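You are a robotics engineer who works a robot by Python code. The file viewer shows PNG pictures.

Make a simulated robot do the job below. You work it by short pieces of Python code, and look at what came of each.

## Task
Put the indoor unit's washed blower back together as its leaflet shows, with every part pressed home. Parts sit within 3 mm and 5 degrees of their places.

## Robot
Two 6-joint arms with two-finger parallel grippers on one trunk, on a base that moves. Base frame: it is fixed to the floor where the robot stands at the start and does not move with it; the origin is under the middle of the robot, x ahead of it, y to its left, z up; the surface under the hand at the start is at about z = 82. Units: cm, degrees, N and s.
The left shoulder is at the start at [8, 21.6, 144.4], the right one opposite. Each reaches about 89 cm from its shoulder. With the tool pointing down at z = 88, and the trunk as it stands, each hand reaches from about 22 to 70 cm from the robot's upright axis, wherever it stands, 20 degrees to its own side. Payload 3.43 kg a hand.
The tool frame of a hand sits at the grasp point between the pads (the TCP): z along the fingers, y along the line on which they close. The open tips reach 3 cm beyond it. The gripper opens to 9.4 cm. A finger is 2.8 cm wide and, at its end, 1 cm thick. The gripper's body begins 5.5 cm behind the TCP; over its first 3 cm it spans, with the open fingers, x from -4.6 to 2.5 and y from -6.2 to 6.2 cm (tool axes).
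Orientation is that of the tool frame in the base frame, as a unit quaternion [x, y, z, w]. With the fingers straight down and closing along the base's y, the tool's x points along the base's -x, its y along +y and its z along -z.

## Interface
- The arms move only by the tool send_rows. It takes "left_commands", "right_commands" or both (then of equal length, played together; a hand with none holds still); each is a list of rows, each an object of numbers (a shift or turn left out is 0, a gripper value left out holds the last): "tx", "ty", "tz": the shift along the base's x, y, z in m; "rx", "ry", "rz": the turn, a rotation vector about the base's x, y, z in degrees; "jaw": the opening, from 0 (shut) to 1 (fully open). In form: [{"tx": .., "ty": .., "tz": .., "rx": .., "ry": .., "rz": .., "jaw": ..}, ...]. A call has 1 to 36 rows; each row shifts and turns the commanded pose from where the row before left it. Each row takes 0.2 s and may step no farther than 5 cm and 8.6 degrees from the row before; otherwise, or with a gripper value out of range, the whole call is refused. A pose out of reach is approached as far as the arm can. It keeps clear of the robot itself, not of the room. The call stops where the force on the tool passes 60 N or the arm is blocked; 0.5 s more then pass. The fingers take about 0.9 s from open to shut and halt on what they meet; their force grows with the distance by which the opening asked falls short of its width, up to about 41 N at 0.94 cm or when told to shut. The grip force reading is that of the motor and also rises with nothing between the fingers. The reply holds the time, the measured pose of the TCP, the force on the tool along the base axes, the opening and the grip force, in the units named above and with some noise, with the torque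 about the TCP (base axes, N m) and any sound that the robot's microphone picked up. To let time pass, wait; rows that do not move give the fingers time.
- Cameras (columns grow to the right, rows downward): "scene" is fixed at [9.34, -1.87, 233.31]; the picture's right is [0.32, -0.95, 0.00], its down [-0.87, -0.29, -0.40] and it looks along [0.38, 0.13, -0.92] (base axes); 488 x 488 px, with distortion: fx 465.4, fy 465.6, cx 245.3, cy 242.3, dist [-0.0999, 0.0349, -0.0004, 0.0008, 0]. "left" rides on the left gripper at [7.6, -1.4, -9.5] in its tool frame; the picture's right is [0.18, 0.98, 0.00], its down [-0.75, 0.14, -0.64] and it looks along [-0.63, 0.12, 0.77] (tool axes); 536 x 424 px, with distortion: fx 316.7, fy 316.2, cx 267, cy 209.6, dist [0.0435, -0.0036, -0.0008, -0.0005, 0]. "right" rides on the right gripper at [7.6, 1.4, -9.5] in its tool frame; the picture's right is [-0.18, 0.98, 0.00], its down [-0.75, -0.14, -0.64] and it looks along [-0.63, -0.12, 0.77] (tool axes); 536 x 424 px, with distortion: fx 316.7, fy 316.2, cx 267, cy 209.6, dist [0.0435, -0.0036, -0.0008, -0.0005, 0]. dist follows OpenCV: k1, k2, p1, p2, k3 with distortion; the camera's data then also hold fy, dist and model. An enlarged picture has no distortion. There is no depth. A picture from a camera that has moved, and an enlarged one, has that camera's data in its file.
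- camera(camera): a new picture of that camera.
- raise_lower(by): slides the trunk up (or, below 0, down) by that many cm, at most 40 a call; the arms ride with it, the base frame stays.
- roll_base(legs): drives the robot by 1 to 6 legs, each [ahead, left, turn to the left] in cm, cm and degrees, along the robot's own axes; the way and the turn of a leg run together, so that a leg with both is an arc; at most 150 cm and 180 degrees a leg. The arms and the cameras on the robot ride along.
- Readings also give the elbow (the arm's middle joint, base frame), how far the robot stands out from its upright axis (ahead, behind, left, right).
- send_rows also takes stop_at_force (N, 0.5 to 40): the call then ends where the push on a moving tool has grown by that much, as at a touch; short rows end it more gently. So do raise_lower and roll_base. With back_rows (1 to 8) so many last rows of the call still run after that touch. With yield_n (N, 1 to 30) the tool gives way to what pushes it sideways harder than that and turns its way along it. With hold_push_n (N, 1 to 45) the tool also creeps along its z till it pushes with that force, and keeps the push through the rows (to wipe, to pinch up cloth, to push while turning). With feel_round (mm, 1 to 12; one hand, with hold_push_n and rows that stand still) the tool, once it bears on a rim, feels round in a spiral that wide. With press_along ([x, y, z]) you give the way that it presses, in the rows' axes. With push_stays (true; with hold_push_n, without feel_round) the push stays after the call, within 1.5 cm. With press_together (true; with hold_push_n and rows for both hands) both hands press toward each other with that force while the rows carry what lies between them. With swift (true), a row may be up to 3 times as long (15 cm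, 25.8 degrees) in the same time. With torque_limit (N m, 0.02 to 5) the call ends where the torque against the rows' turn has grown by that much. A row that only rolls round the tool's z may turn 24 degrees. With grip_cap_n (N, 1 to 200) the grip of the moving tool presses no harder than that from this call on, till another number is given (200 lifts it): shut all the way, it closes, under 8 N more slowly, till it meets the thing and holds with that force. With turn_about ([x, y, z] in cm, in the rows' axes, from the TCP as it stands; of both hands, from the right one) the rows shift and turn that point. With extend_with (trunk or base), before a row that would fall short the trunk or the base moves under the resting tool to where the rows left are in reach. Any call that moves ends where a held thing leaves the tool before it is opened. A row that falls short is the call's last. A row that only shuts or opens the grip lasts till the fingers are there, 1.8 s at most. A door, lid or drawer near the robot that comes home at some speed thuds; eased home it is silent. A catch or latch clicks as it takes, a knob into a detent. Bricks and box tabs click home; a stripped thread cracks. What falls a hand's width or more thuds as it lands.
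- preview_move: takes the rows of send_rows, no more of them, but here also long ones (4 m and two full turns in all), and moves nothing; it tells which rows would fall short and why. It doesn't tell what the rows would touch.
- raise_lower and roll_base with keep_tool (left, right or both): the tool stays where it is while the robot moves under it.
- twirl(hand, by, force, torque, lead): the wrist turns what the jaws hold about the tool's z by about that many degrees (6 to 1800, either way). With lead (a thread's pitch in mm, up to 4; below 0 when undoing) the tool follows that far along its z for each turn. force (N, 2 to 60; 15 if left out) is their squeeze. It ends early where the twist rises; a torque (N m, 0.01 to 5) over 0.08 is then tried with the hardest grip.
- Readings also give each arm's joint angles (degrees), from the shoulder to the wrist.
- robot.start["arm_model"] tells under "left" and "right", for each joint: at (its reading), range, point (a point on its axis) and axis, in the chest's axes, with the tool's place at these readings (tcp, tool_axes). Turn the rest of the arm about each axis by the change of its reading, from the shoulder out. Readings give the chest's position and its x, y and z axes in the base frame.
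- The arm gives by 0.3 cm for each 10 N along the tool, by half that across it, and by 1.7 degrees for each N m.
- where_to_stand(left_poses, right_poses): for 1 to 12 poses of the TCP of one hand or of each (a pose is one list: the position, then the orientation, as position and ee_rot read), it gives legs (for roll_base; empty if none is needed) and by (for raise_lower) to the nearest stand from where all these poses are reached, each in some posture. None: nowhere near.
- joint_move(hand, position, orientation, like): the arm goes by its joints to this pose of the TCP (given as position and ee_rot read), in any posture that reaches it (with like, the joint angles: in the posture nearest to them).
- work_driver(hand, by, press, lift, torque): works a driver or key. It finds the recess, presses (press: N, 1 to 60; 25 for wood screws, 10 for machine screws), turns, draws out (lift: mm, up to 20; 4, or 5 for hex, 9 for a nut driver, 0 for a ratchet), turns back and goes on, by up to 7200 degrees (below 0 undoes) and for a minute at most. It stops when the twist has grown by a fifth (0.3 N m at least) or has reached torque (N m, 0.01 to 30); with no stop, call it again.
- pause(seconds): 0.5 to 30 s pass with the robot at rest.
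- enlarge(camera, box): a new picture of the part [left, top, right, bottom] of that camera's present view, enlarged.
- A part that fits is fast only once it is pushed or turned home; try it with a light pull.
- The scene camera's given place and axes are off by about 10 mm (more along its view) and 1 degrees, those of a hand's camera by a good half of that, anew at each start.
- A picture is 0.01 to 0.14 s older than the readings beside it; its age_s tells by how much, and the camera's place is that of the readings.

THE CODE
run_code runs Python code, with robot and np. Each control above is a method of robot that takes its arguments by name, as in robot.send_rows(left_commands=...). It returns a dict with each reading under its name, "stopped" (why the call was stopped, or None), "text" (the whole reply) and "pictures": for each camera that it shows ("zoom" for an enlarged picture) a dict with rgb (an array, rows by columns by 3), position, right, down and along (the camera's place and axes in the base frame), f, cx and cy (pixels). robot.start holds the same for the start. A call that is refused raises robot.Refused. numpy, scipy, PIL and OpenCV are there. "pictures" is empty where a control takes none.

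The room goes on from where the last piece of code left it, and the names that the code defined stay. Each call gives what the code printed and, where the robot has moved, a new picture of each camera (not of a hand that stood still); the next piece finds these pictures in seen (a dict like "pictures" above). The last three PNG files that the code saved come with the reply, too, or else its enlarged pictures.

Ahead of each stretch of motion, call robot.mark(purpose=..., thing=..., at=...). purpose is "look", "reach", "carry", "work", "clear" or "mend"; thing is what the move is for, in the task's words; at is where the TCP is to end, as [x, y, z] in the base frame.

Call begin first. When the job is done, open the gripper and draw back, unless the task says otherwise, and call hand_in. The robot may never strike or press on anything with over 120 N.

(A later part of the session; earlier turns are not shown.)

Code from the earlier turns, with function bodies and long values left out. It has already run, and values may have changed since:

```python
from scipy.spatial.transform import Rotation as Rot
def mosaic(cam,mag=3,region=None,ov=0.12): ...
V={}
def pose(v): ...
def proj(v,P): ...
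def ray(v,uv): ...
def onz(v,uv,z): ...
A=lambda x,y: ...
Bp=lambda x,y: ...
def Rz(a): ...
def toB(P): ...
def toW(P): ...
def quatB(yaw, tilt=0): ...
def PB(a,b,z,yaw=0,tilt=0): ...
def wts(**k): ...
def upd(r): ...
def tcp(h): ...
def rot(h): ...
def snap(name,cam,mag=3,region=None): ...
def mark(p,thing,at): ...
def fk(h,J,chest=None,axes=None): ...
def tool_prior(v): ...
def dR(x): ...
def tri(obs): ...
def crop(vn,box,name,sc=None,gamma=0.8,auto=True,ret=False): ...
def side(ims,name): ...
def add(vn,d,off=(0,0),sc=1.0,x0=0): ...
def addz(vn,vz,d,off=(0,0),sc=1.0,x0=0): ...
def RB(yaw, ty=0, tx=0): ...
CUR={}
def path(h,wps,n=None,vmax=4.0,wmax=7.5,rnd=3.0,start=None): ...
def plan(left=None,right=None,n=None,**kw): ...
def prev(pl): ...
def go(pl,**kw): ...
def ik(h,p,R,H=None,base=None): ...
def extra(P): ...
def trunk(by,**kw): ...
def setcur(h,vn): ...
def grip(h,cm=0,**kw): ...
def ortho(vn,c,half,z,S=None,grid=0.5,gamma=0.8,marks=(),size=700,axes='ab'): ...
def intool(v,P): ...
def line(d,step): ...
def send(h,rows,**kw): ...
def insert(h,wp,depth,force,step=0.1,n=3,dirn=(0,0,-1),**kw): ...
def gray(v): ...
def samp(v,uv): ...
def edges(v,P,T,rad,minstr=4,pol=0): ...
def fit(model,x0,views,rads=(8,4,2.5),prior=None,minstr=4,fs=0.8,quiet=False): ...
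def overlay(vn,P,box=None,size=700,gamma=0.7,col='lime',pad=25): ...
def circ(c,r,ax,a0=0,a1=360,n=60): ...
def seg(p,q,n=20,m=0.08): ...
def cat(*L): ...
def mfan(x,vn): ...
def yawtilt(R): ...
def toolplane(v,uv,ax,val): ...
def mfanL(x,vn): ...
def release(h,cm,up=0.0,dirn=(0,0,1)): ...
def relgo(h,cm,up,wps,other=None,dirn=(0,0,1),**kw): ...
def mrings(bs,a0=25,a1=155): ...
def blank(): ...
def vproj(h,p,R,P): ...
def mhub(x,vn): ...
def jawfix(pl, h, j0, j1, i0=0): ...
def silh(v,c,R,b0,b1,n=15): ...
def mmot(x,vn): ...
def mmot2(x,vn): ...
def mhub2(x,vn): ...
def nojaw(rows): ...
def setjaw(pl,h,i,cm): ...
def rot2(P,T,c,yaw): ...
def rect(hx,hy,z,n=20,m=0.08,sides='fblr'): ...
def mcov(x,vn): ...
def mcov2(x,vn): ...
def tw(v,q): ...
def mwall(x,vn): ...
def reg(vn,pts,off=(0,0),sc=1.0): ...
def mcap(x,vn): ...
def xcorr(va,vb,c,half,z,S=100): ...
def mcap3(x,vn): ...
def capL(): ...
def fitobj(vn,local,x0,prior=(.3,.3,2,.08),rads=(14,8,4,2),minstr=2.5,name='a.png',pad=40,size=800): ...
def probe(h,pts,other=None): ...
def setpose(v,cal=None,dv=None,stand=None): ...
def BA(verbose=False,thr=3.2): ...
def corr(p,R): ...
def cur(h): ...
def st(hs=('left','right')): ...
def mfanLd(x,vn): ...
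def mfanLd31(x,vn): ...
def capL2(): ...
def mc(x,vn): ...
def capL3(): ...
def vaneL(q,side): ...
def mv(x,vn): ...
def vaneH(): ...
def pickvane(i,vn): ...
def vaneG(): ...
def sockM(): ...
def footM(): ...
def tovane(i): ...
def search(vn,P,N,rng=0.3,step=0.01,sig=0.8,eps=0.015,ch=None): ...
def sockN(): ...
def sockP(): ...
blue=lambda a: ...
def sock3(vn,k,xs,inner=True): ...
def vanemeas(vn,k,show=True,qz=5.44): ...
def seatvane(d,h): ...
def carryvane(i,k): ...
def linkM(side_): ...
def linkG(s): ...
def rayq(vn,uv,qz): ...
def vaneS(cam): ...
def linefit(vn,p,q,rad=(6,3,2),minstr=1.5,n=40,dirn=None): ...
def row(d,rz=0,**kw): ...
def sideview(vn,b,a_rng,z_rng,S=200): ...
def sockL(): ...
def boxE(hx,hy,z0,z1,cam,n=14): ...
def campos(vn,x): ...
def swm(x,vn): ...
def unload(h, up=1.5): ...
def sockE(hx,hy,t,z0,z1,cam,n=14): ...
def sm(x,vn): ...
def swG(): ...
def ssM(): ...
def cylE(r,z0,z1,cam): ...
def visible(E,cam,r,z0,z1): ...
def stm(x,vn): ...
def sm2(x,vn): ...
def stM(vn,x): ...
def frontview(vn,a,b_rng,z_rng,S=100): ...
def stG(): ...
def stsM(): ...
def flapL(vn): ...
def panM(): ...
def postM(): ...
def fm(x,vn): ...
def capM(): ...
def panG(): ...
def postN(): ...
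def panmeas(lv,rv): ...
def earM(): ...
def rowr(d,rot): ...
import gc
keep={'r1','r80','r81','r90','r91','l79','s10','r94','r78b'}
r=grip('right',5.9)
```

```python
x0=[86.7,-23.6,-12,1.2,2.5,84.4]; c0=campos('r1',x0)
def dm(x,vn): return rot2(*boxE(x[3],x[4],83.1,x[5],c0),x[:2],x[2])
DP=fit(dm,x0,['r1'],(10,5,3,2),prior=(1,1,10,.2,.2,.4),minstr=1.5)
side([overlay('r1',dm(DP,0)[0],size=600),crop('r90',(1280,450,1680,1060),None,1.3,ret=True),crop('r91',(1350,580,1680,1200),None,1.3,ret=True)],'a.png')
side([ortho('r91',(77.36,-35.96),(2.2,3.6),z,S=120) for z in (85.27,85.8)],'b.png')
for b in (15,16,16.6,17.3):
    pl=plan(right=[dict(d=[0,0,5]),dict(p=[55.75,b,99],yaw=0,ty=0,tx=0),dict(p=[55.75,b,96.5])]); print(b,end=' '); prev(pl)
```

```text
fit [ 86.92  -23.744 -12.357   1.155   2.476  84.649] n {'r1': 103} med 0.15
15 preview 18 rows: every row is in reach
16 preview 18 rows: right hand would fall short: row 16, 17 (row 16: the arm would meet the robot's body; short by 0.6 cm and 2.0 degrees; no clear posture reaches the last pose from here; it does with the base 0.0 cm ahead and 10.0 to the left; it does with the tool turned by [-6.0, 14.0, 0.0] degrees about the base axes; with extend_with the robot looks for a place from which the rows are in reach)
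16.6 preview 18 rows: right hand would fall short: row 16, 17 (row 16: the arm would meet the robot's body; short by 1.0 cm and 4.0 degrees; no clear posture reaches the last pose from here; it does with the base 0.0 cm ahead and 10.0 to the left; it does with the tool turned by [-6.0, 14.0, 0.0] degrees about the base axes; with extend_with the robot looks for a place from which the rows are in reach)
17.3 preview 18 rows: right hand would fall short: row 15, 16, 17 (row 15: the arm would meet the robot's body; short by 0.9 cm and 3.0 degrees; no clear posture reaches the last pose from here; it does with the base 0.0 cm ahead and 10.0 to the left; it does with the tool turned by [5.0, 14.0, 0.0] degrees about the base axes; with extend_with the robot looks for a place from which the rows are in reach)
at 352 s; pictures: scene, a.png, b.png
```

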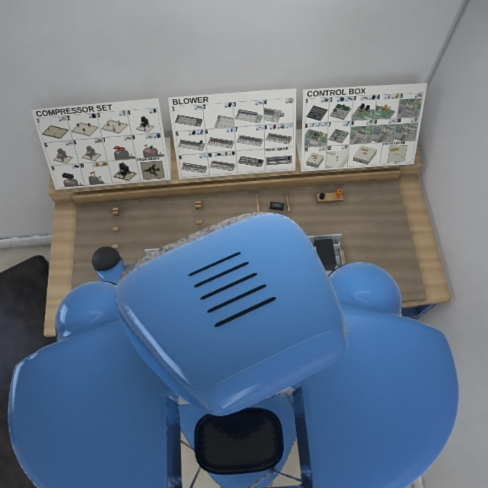

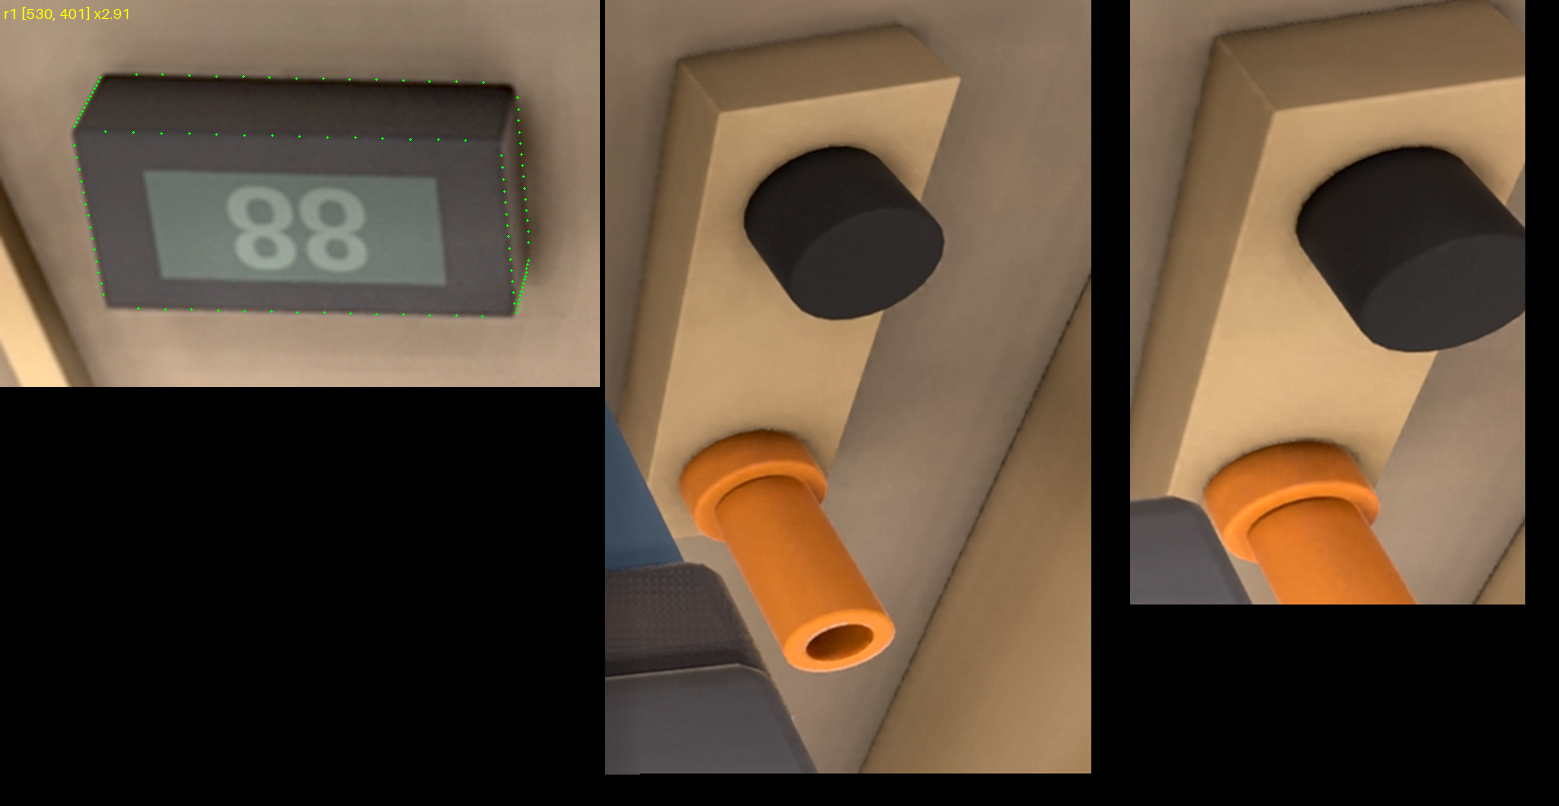

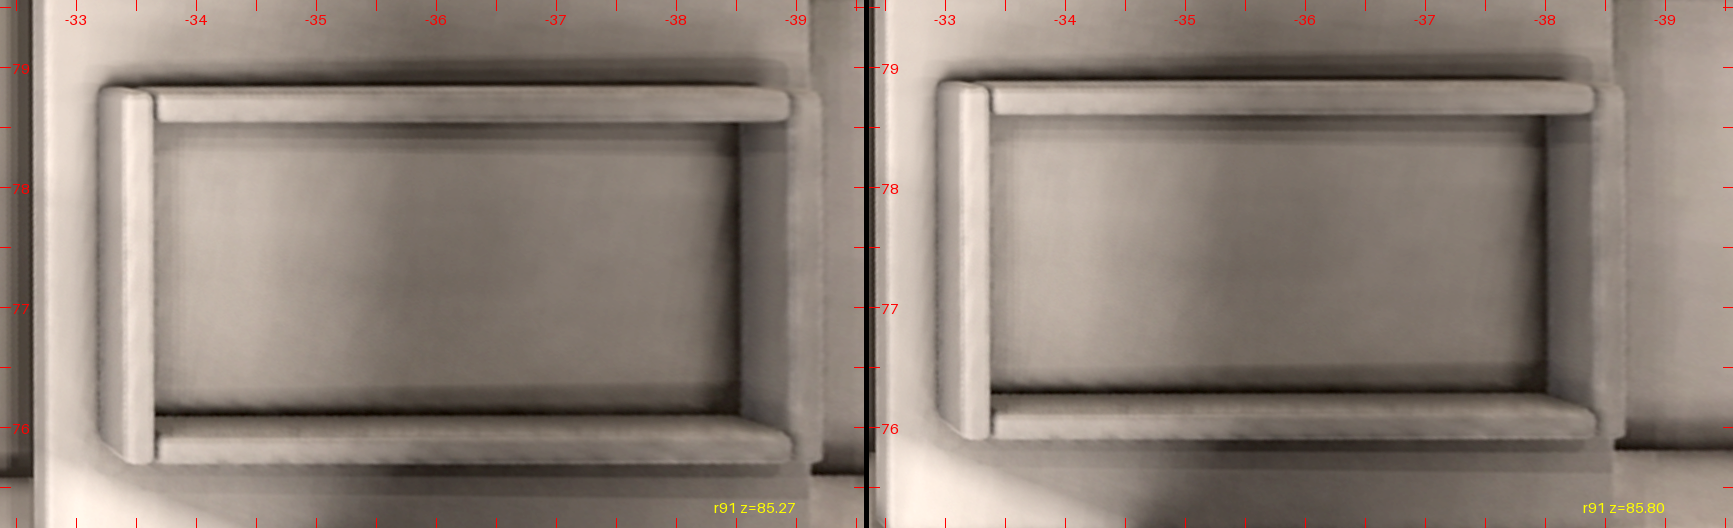

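```python
pR=cur('right')[0]
pl=plan(right=[dict(p=[pR[0]-0.03,pR[1],98.8],r=1.5),dict(p=[70,-14,100.3],r=6),dict(p=[DP[0],DP[1],100.3],yaw=90+DP[2],ty=0,tx=0)],
        left=[dict(p=[60,32,100],r=4),dict(p=[66,41,107],yaw=0,ty=20,tx=0)],vmax=4.2)
setjaw(pl,'right',5,3.6); r=prev(pl)
if 'short' not in r['text']:
    mark('reach','display',[DP[0],DP[1],86.9]); go(pl); r=trunk(-11)
    snap('r96','right',4,[150,30,360,250])
    def dM(vn,x): return boxE(2.476,1.175,-1.5,0,campos(vn,x),n=18)
    x0=[DP[0],DP[1],90+DP[2],84.6]
    xd,qd=fitobj('r96',dM('r96',x0),x0,prior=(.3,.3,1,.2),rads=(10,5,3,2),minstr=1.0,name='a.png',size=600,pad=60)
```

```text
preview 14 rows: every row is in reach
t 354.9 H 149.11
  left [ 65.93  40.96 107.01] yaw,tilt [-0.22 19.94 -0.45] w 1.79 g 0.0 F [-0.6 -0.1 -0.4] M [-0.05  0.01  0.01] J [38.9, 9.7, 0.0, 109.6, 12.9, -103.3, -33.8]
  right [ 86.96 -23.71 100.35] yaw,tilt [77.64  0.1   0.31] w 3.64 g 0.1 F [-0.3  0.3  0.2] M [-0.01  0.02  0.03] J [-3.1, 43.1, 0.0, 45.8, 0.3, -88.7, -75.1]
t 356.8 H 138.13
  left [65.9 40.8 96.1] yaw,tilt [-0.35 20.06 -0.49] w 1.79 g 0.3 F [-0.2  0.1  0.3] M [0.   0.   0.01] J [38.9, 9.7, 0.0, 109.6, 12.9, -103.3, -33.8]
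  right [ 86.73 -23.62  89.44] yaw,tilt [77.72  0.1   0.31] w 3.64 g 0.0 F [-0.5 -0.3  0.4] M [-0.01  0.    0.03] J [-3.1, 42.9, 0.0, 46.2, 0.2, -88.9, -75.0]
r96 cam in tool [ 7.586  1.334 -9.394]
fit [ 86.791 -23.725  77.602  84.624] n {'r96': 129} med 0.15
 in tool [ 0.138 -0.046  4.8  ] tool [ 86.756 -23.615  89.425] [77.736  0.229  0.401]
at 357 s; pictures: scene, right, left, a.png
```

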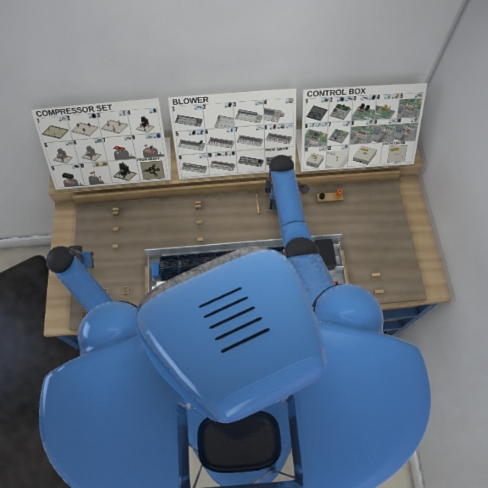

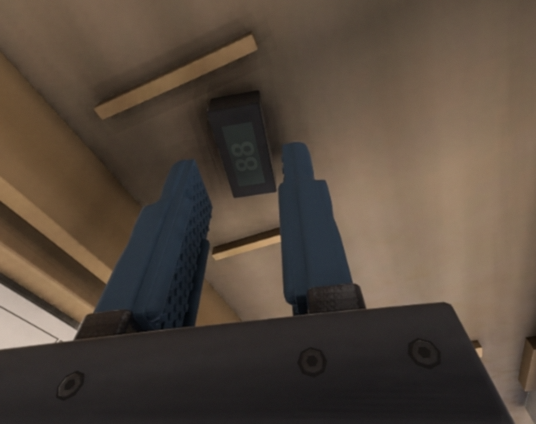

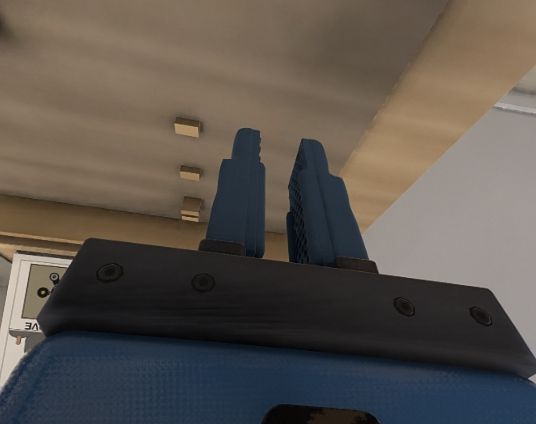

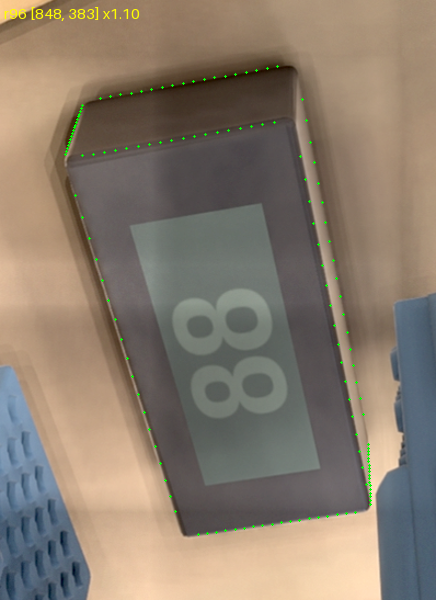

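```python
setcur('right','r96'); tr=np.array([xd[0],xd[1],xd[3]+2.42])
go(plan(right=[dict(p=tr,yaw=xd[2],ty=0,tx=0)],n=3)); r=grip('right',0)
snap('r97','right',5,[180,80,310,240])
def dG():
    hx,hy=2.476,1.175
    return cat(seg([-hx,-hy,-1.5],[-hx,hy,-1.5],20),seg([-hx,-hy,0],[-hx,hy,0],16),seg([-hx,hy,-1.5],[-1.3,hy,-1.5],10),seg([-hx,-hy,0],[0.5,-hy,0],16),seg([hx,-hy,0],[hx,0.3,0],14),seg([-hx,-hy,-1.4],[-hx,-hy,-0.1],10))
xd,qd=fitobj('r97',dG(),xd,prior=(.3,.3,1,.2),rads=(8,5,3,2),minstr=1.0,name='b.png',size=600,pad=40)
DQ=qd+[0,0,1.5]; DY=xd[2]-yawtilt(Rot.from_matrix(V['r97']['TR']))[0]
if 2.1<r['right_width']<2.5 and qd[2]>2.2:
    mark('carry','display',[55.78,-6.5,96.1]); r=trunk(11)
    tr=np.array([55.78-DQ[1]*-1,-6.5+DQ[0],92.65+0.5+DQ[2]])
    pl=plan(right=[dict(p=[78,-18.5,100.0],r=5),dict(p=[tr[0]+0.8,tr[1]-0.3,99.8],r=2.5,yaw=90-DY),dict(p=tr,ty=0,tx=0)],vmax=4.0); pl['right'][0].append({}); r=prev(pl)
    if 'short' not in r['text']:
        go(pl); snap('r98','right',6,[165,50,330,250]); ortho('r98',(55.78,-7.5),(3.2,3.6),92.65,S=150).save('a.png')
```

```text
t 357.9 H 138.12
  right [ 86.81 -23.74  86.93] yaw,tilt [77.31 -0.   -0.26] w 3.64 g 0.0 F [-0.   0.2 -0.2] M [-0.04  0.04 -0.02] J [-3.3, 44.4, 0.0, 39.0, -0.2, -83.4, -74.4]
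t 358.6 H 138.12
  right [ 86.85 -23.73  86.92] yaw,tilt [77.31  0.1  -0.21] w 2.28 g 40.9 F [-0.1 -0.2  0.2] M [0.   0.01 0.03] J [-3.3, 44.5, 0.0, 38.7, -0.2, -83.2, -74.4]
r97 cam in tool [ 7.629  1.394 -9.39 ]
fit [ 86.819 -23.797  77.594  84.6  ] n {'r97': 73} med 0.31
 in tool [0.052 0.019 2.299] tool [ 86.848 -23.741  86.899] [77.296  0.015 -0.226]
t 360.5 H 149.04
  left [ 65.91  40.89 106.91] yaw,tilt [-0.23 20.05 -0.47] w 1.79 g 0.1 F [-0.4 -0.1 -0.8] M [0.   0.03 0.  ] J [38.9, 9.7, 0.0, 109.4, 12.9, -103.1, -33.8]
  right [ 86.83 -23.78  97.92] yaw,tilt [77.31  0.1  -0.21] w 2.28 g 41.0 F [-0.3 -1.  -0.1] M [ 0.   -0.01  0.  ] J [-3.2, 44.4, 0.0, 38.9, -0.2, -83.3, -74.4]
preview 15 rows: every row is in reach
t 363.7 H 149.05
  right [55.73 -6.41 97.04] yaw,tilt [89.63  0.22 -0.13] w 2.28 g 41.5 F [ 0.7 -0.4 -0.3] M [0.   0.01 0.  ] J [-36.2, -1.5, 0.0, 106.6, -0.2, -105.0, -54.0]
r98 cam in tool [ 7.648  1.465 -9.518]
at 364 s; pictures: scene, right, left, b.png, a.png
```

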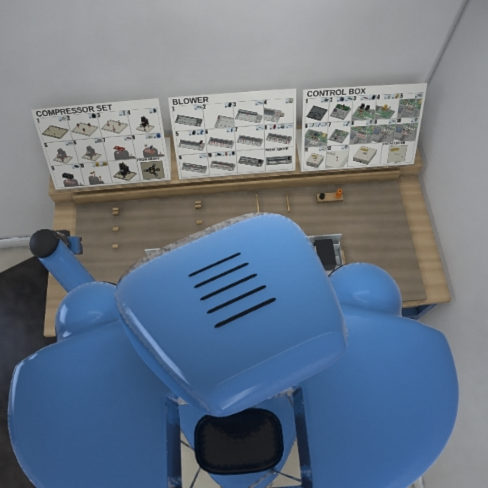

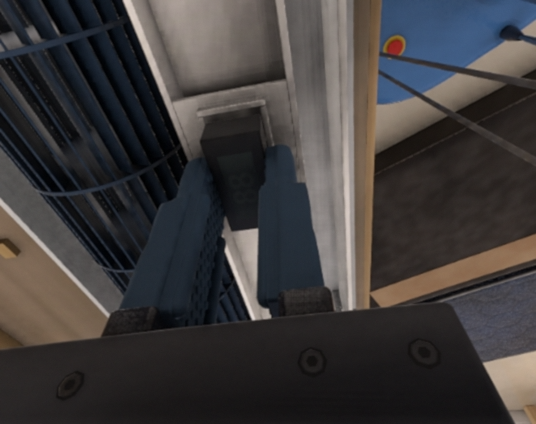

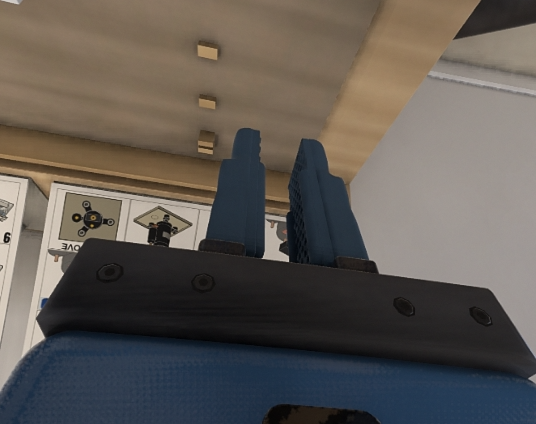

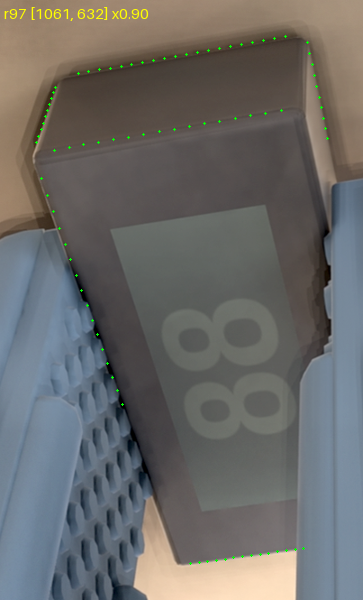

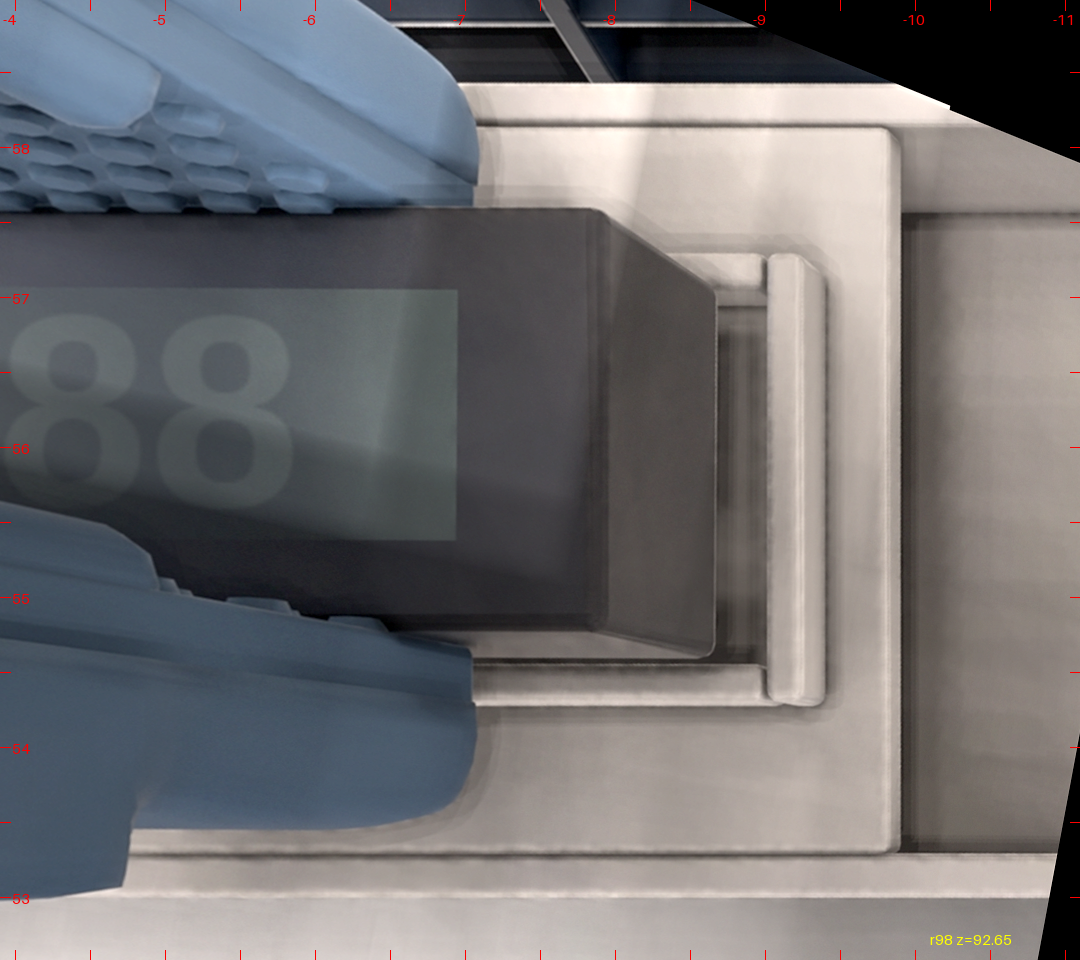

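```python
def frM():
    return cat(seg([-2.55,-1.1,-0.05],[-2.55,1.1,-0.05],20),seg([-2.4,1.23,-0.05],[-0.7,1.23,-0.05],14),seg([-2.5,-1.5,-0.05],[-2.1,-1.5,-0.05],10),seg([-3.2,-2.8,-0.52],[-0.7,-2.8,-0.52],14),seg([-4.2,2.8,-0.52],[0,2.8,-0.52],14),seg([-3.2,-2.3,-0.8],[-3.2,2.3,-0.8],4))
def frM():
    return cat(seg([-2.55,-1.1,-0.05],[-2.55,1.1,-0.05],20),seg([-2.4,1.23,-0.05],[-0.7,1.23,-0.05],14),seg([-2.5,-1.5,-0.05],[-2.1,-1.5,-0.05],10),seg([-3.2,-2.8,-0.52],[-0.7,-2.8,-0.52],14),seg([-4.2,2.8,-0.52],[0,2.8,-0.52],14))
x,q=fitobj('r98',frM(),[55.78,-6.48,90,92.65],prior=(.3,.3,.3,.3),rads=(3,2,2),minstr=1.0,name='a.png',size=700)
c=tw(V['r98'],DQ-[0,0,1.5])
xd,qd=fitobj('r98',dG(),[c[0],c[1],90,c[2]],prior=(.3,.3,1,.1),rads=(4,3,2),minstr=1.0,name='b.png',size=600,pad=40)
e=q-qd-[0,0,1.5]; print('frame - display',e,'yaw',x[2]-xd[2])
```

```text
fit [55.789 -6.484 89.921 92.752] n {'r98': 62} med 0.14
 in tool [ 0.07  -0.053  4.297] tool [55.719 -6.412 97.049] [89.71   0.234 -0.018]
fit [55.717 -6.46  89.588 94.766] n {'r98': 70} med 0.29
 in tool [0.047 0.011 2.282] tool [55.719 -6.412 97.049] [89.71   0.234 -0.018]
frame - display [ 0.024 -0.064  0.515] yaw 0.33347445322330316
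at 364 s; pictures: a.png, b.png
```

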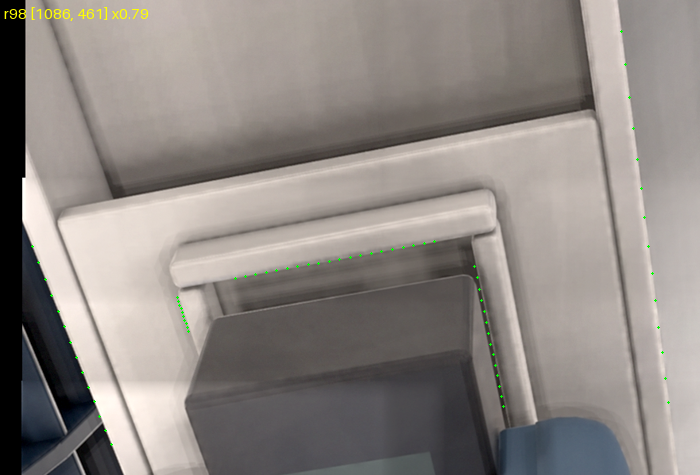

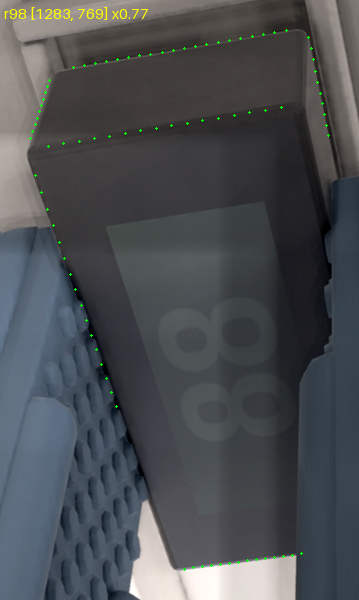

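```python
mark('work','display',[55.79,-6.43,96.0])
r=send('right',[row([0.04,-0.015,-0.15],0.15),row([0.025,-0.01,-0.12],0.1)]+[{} for _ in range(9)],hold_push_n=18,yield_n=1.5)
snap('r99','right',5,[165,50,330,250]); crop('r99',(900,400,1750,1300),'a.png',sc=1.1)
```

```text
t 366.1 H 149.1
  right [55.86 -6.46 96.17] yaw,tilt [89.63  0.54 -0.2 ] w 2.28 g 41.1 F [-0.7 -1.5 17.5] M [0.08 0.11 0.06] J [-36.3, -1.6, 0.0, 105.1, -0.5, -103.3, -54.0]
  >> heard: snap
r99 cam in tool [ 7.494  1.439 -9.338]
a.png r99 off (900, 400) sc 1.1
at 366 s; pictures: scene, right, a.png
```

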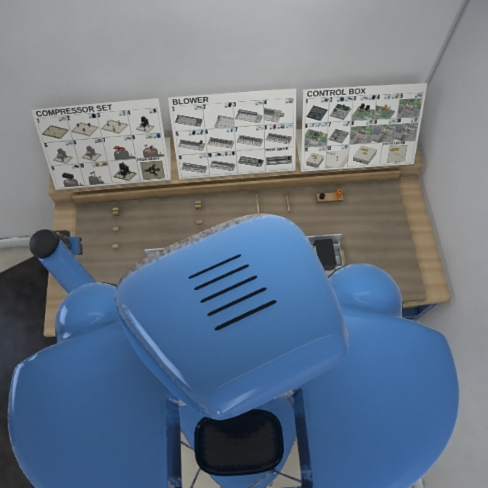

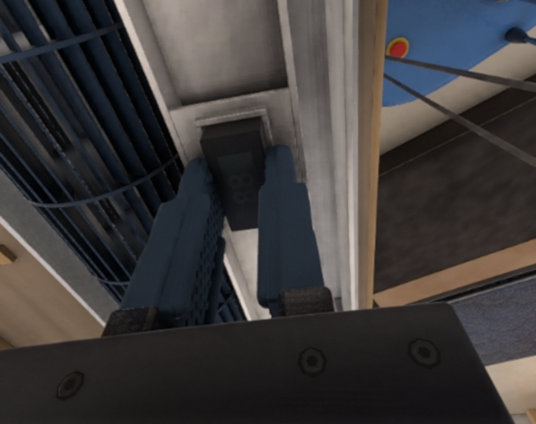

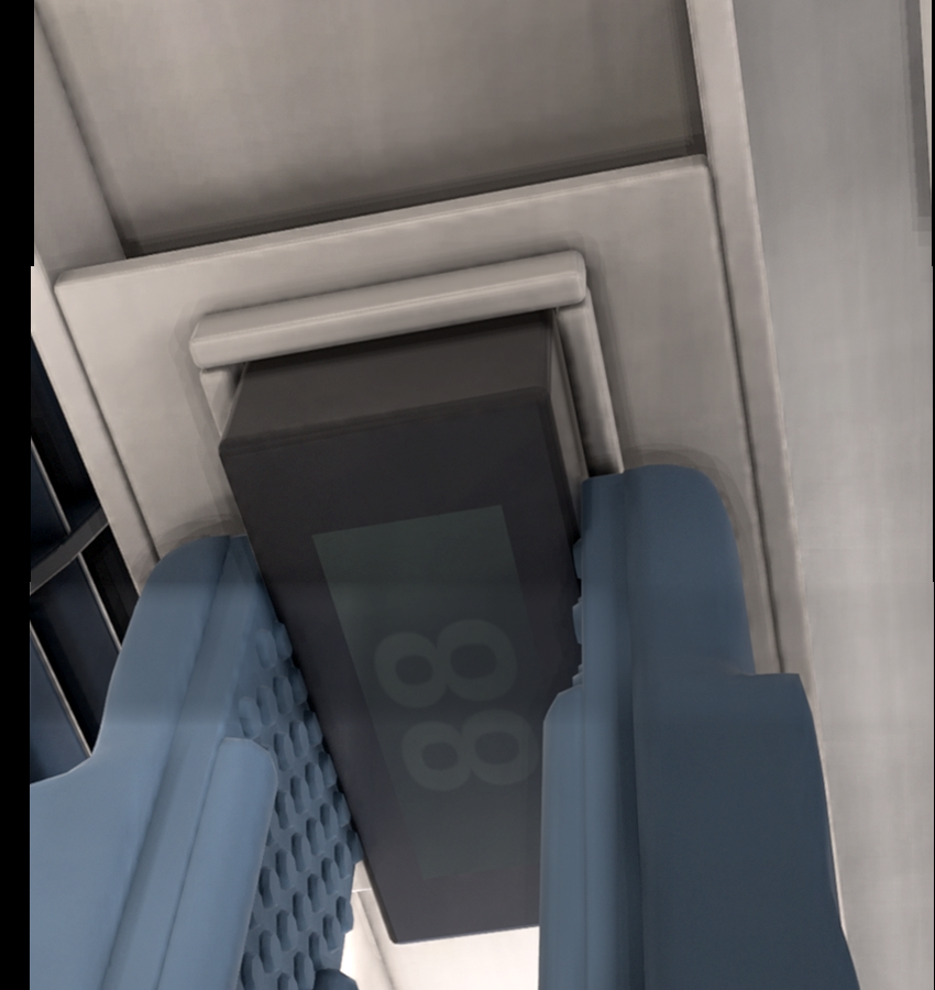

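```python
def plm(x,vn):
    P,T=cylE(x[2],85.0,x[3],campos(vn,[88.7,-40.5,0])); return P+[x[0],x[1],0],T
PG=fit(plm,[88.7,-40.5,1.0,86.1],['r1','r80','r81','r90'],(10,5,3,2),prior=(.5,.5,.2,.5),minstr=1.5)
def spm(x,vn):
    c=campos(vn,[88.7,-46.4,0]); P,T=cat(cylE(x[2],85.8,x[3],c)); return P+[x[0],x[1],0],T
SPT=fit(spm,[88.7,-46.4,0.7,88.2],['r90','s10'],(10,5,3,2),prior=(.2,.2,.2,.5),minstr=1.5)
side([overlay('r90',np.r_[plm(PG,'r90')[0],spm(SPT,'r90')[0]],size=600),overlay('r81',plm(PG,'r81')[0],size=400) if False else overlay('r80',plm(PG,'r80')[0],size=400)],'b.png')
mark('clear','display',cur('right')[0]+[0,0,3])
r=send('right',[{} for _ in range(4)],hold_push_n=3,yield_n=1.5); r=grip('right',3.3)
if 'pop' not in r['text']:
    pR=cur('right')[0]
    pl=plan(right=[dict(p=[pR[0],pR[1],99.5],r=2),dict(p=[72,-24,104],r=6,yaw=45),dict(p=[PG[0],PG[1],106.5],yaw=0,ty=0,tx=0)],vmax=4.2); r=prev(pl)
    if 'short' not in r['text']:
        mark('reach','plug',[PG[0],PG[1],88.2]); go(pl); r=trunk(-16)
        snap('r100','right',4,[60,30,360,250]); crop('r100',(320,200,1520,1080),'a.png',sc=1.1)
```

```text
fit [ 88.786 -40.531   0.985  86.149] n {'r1': 60, 'r80': 61, 'r81': 0, 'r90': 17} med 0.3
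fit [ 88.597 -46.375   0.772  88.362] n {'r90': 48, 's10': 48} med 0.41
t 367.0 H 149.13
  right [55.85 -6.5  96.19] yaw,tilt [89.63  0.6  -0.3 ] w 2.28 g 41.3 F [ 1.  -0.6  5.9] M [0.17 0.03 0.02] J [-36.3, -1.7, 0.0, 105.4, -0.5, -103.4, -54.0]
t 368.0 H 149.14
  right [55.7  -6.49 96.03] yaw,tilt [89.63  0.15 -0.45] w 3.27 g 0.1 F [-0.   0.1  1.1] M [-0.   -0.01  0.03] J [-36.3, -1.6, 0.0, 105.0, -0.5, -103.5, -54.0]
preview 17 rows: every row is in reach
t 371.7 H 149.14
  right [ 88.91 -40.7  106.65] yaw,tilt [-0.06 -0.25 -0.06] w 3.27 g 0.1 F [-0.2 -0.   0.6] M [ 0.   -0.02 -0.01] J [12.5, 52.5, 0.0, 39.1, -0.1, -91.8, -12.9]
t 374.2 H 133.02
  left [65.89 40.96 91.13] yaw,tilt [-0.35 20.06 -0.49] w 1.79 g 0.0 F [ 0.  -1.1  0. ] M [-0.02 -0.    0.  ] J [38.9, 9.8, 0.0, 109.6, 12.9, -103.4, -33.8]
  right [ 88.89 -40.51  90.67] yaw,tilt [-0.06 -0.14 -0.09] w 3.27 g 0.1 F [ 0.6 -0.2 -0.5] M [0.   0.01 0.02] J [12.4, 52.5, 0.0, 39.0, -0.1, -91.6, -12.9]
r100 cam in tool [ 7.479  1.303 -9.494]
a.png r100 off (320, 200) sc 1.1
at 374 s; pictures: scene, right, left, b.png, a.png
```

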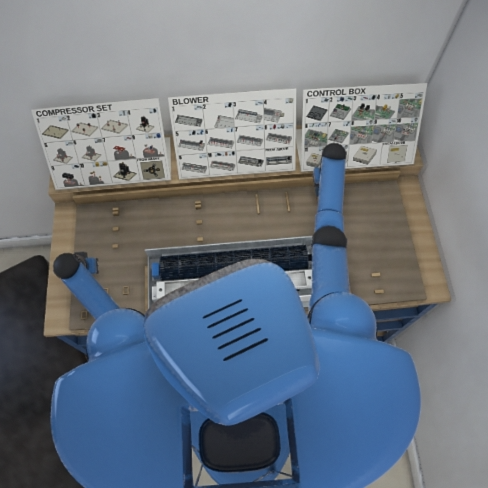

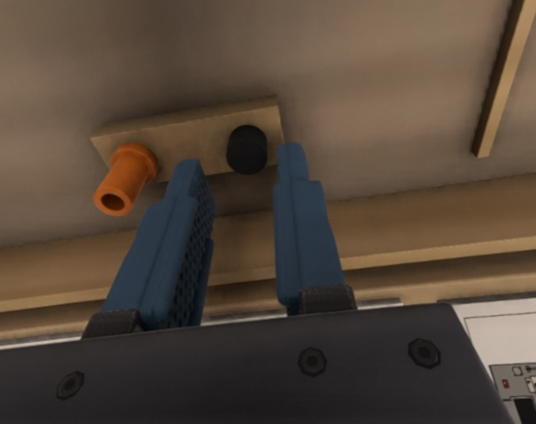

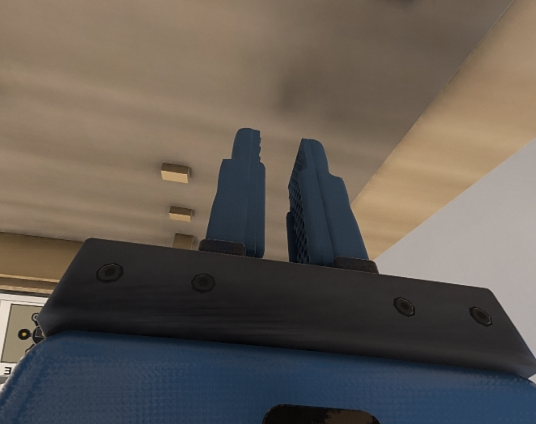

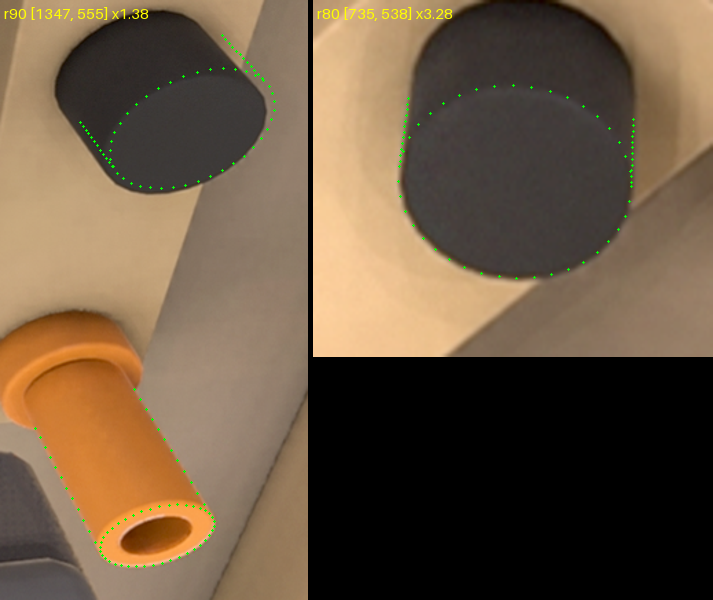

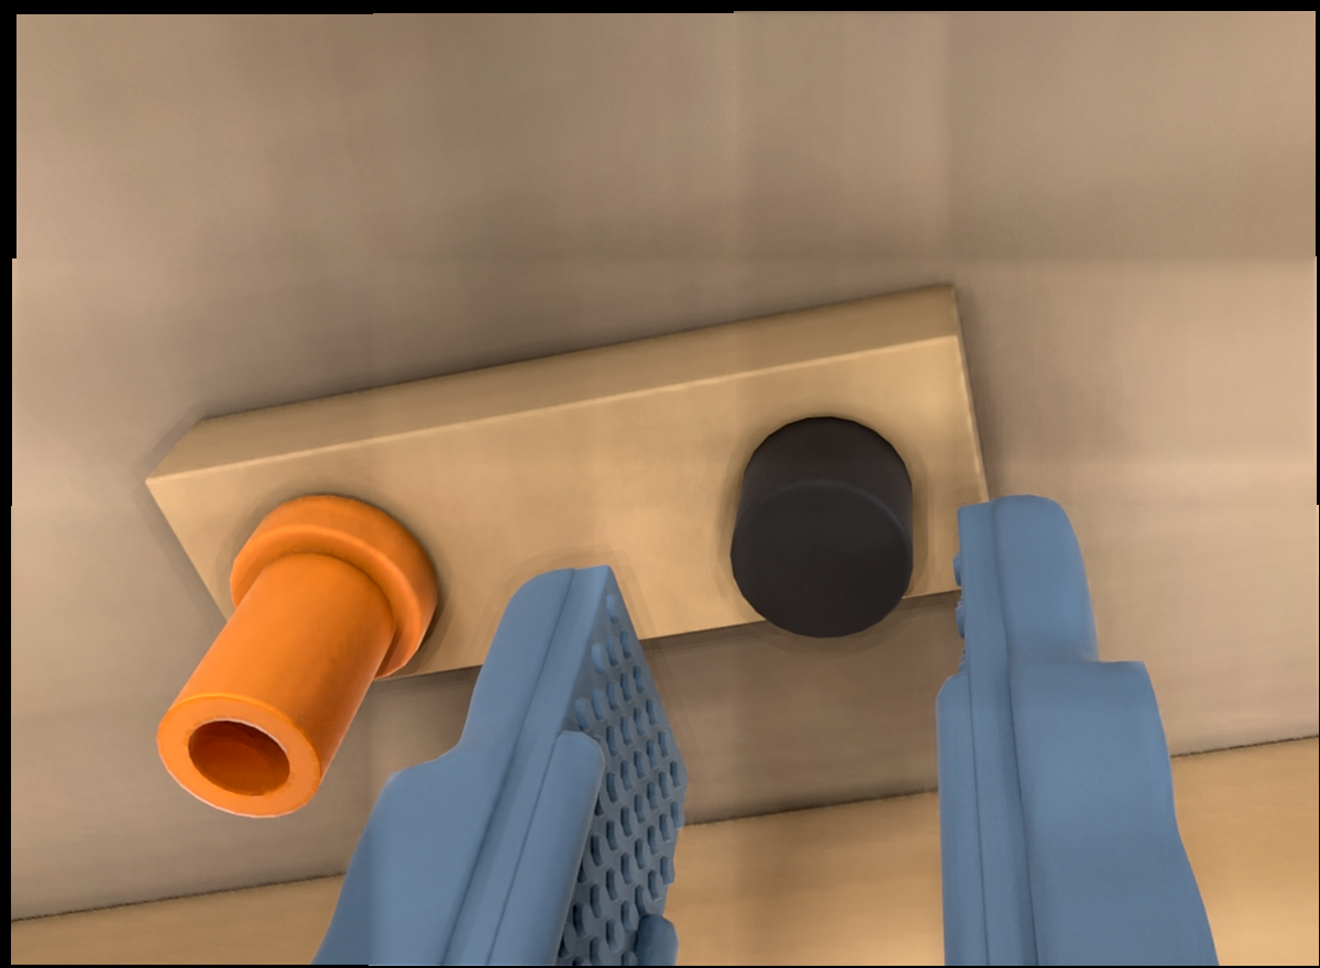

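```python
def plm(x,vn):
    c=campos(vn,[x0[0],x0[1],0]); t=np.degrees(np.arctan2(c[1],c[0]))
    P,T=cat(circ([0,0,x[2]],0.99,'z',t+100,t+260,n=30),circ([0,0,x[3]],0.99,'z',t-75,t+75,n=30),circ([0,0,x[2]-0.03],0.98,'z',t-50,t+50,n=10)); return P+[x[0],x[1],0],T
x0=[88.75,-40.5,86.15,84.7]; PG=fit(plm,x0,['r100'],(12,6,3,2),prior=(.5,.5,.3,.1),minstr=1.0); im1=overlay('r100',plm(PG,'r100')[0],size=500)
def spm(x,vn):
    c=campos(vn,[x0[0],x0[1],0]); t=np.degrees(np.arctan2(c[1],c[0]))
    P,T=cat(cylE(x[4],86.0,x[2],c),circ([0,0,x[3]],x[5],'z',t-75,t+75,n=30)); return P+[x[0],x[1],0],T
x0=[88.75,-46.5,88.3,PG[3],0.75,1.1]; SPT=fit(spm,x0,['r100'],(12,6,3,2),prior=(.1,.1,.3,.02,.1,.1),minstr=1.0)
side([im1,overlay('r100',spm(SPT,'r100')[0],size=500)],'a.png')
setpose(V['r100']); print(intool(V['r100'],toW([PG[0],PG[1],PG[2]])))
V['s12']=mosaic('scene',6,[135,230,350,310]); V['s12']['name']='s12'; ortho('s12',(61,-10),(12,35),92.15,S=26).save('b.png')
```

```text
fit [ 88.713 -40.468  86.165  84.664] n {'r100': 68} med 0.11
fit [ 88.727 -46.494  88.231  84.663   0.801   1.092] n {'r100': 82} med 0.15
[0.191 0.066 4.507]
at 374 s; pictures: a.png, b.png
```

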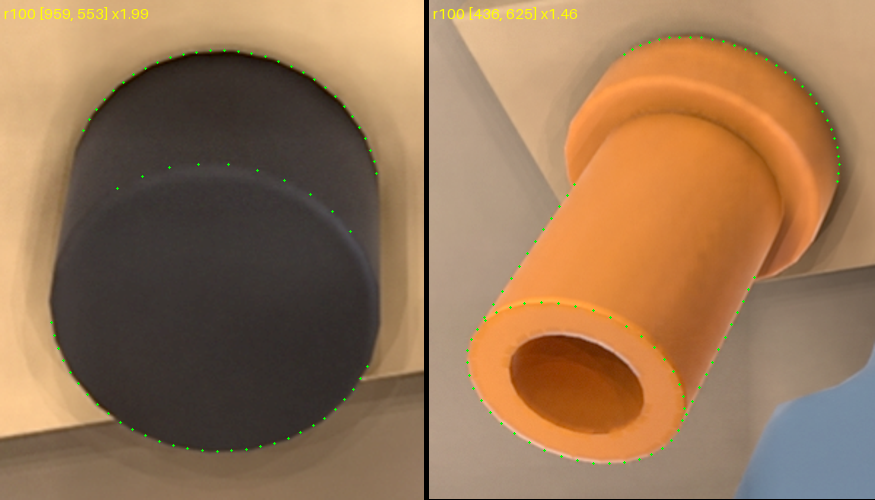

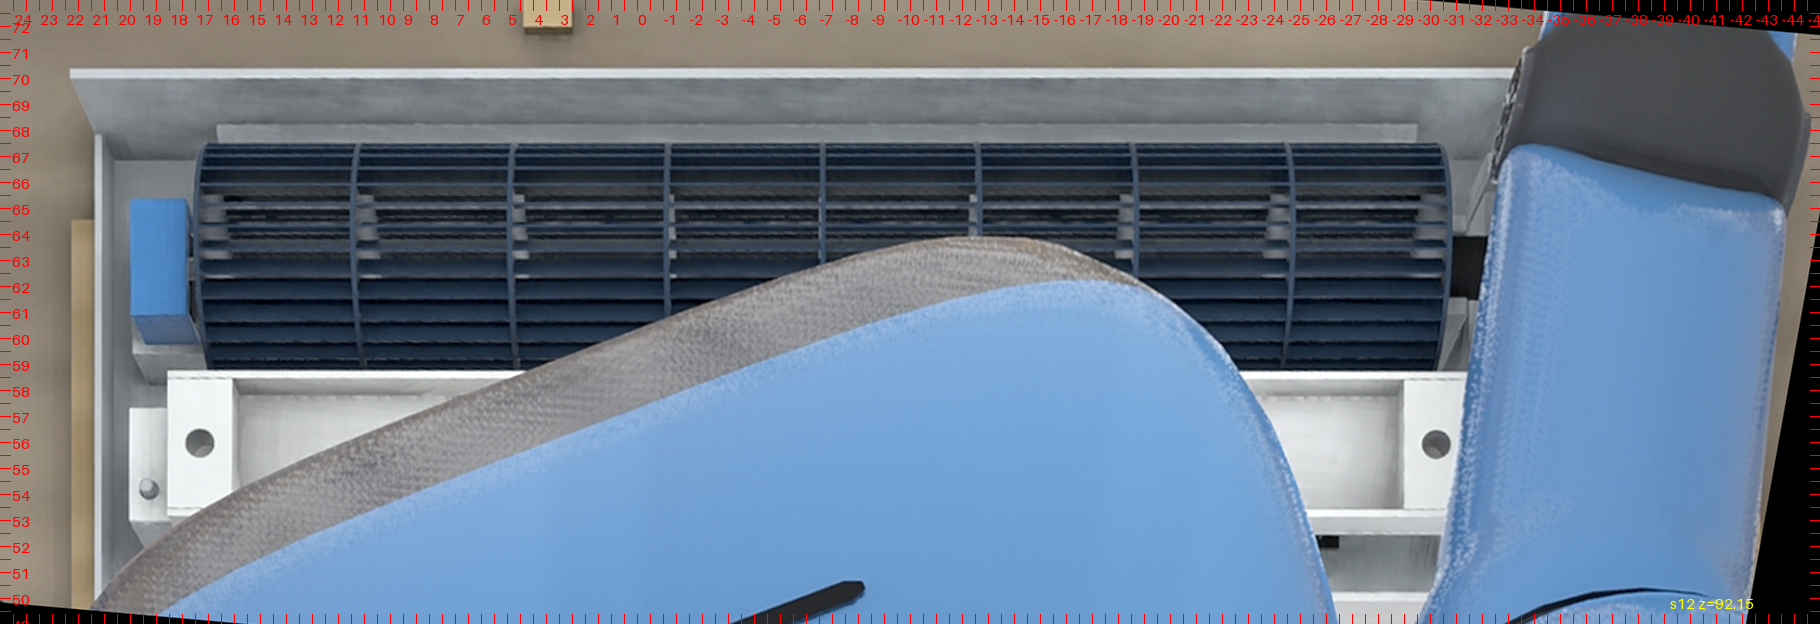

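```python
setcur('right','r100'); tr=np.array([PG[0],PG[1],PG[2]+2.1])
pl=plan(right=[dict(p=tr,yaw=0,ty=0,tx=0)],n=3); r=prev(pl)
if 'short' not in r['text']:
    go(pl); r=grip('right',0); w=r['right_width']
    snap('r101','right',6,[195,110,285,230]); crop('r101',(1300,800,1820,1450),'b.png',sc=1.1)
    if 1.7<w<2.1:
        mark('carry','plug',[55.76,-30.25,95.8]); r=trunk(15.5)
        snap('r102','right',6,[195,110,285,230]); crop('r102',(1300,800,1820,1450),'c.png',sc=1.1)
        tr=np.array([55.78,-30.25,97.7])
        pl=plan(right=[dict(p=[tr[0]+1.5,tr[1]-.4,100.8],r=2.5),dict(p=tr,yaw=0,ty=0,tx=0)],vmax=4.0); pl['right'][0].append({}); r=prev(pl)
        if 'short' not in r['text']:
            go(pl); snap('r103','right',6,[165,50,330,230]); ortho('r103',(55.3,-30.5),(3.4,3.2),92.15,S=150).save('a.png')
```

```text
preview 3 rows: every row is in reach
t 375.3 H 133.01
  right [ 88.72 -40.65  88.23] yaw,tilt [-0.06 -0.25 -0.06] w 3.27 g 0.1 F [0.1 0.2 0.8] M [0.01 0.   0.01] J [12.5, 52.9, 0.0, 33.9, -0.1, -86.9, -13.0]
t 376.3 H 133.01
  right [ 88.68 -40.63  88.22] yaw,tilt [-0.06 -0.25 -0.06] w 1.86 g 41.3 F [ 0.  -0.1 -0. ] M [ 0.02 -0.01  0.  ] J [12.5, 52.7, 0.0, 34.1, -0.1, -87.0, -13.0]
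r101 cam in tool [ 7.705  1.455 -9.468]
b.png r101 off (1300, 800) sc 1.1
t 378.8 H 148.6
  left [ 65.89  41.01 106.48] yaw,tilt [-0.23 20.05 -0.47] w 1.79 g 0.1 F [-0.5 -0.2  0.1] M [0.   0.01 0.01] J [38.9, 9.7, 0.0, 109.6, 12.9, -103.3, -33.8]
  right [ 88.78 -40.64 103.68] yaw,tilt [-0.06 -0.25 -0.06] w 1.86 g 41.4 F [ 0.1  0.4 -0.1] M [ 0.01 -0.04  0.02] J [12.5, 52.8, 0.0, 34.1, -0.1, -87.0, -13.0]
r102 cam in tool [ 7.758  1.336 -9.438]
c.png r102 off (1300, 800) sc 1.1
preview 15 rows: every row is in reach
t 382.0 H 148.51
  right [ 55.88 -30.24  97.78] yaw,tilt [0.06 0.43 0.38] w 1.86 g 41.4 F [-0.1  0.6 -0.5] M [ 0.01 -0.    0.02] J [7.3, -10.8, 0.0, 118.3, 0.4, -107.0, -7.7]
r103 cam in tool [ 7.64   1.455 -9.449]
at 382 s; pictures: scene, right, left, b.png, c.png, a.png
```

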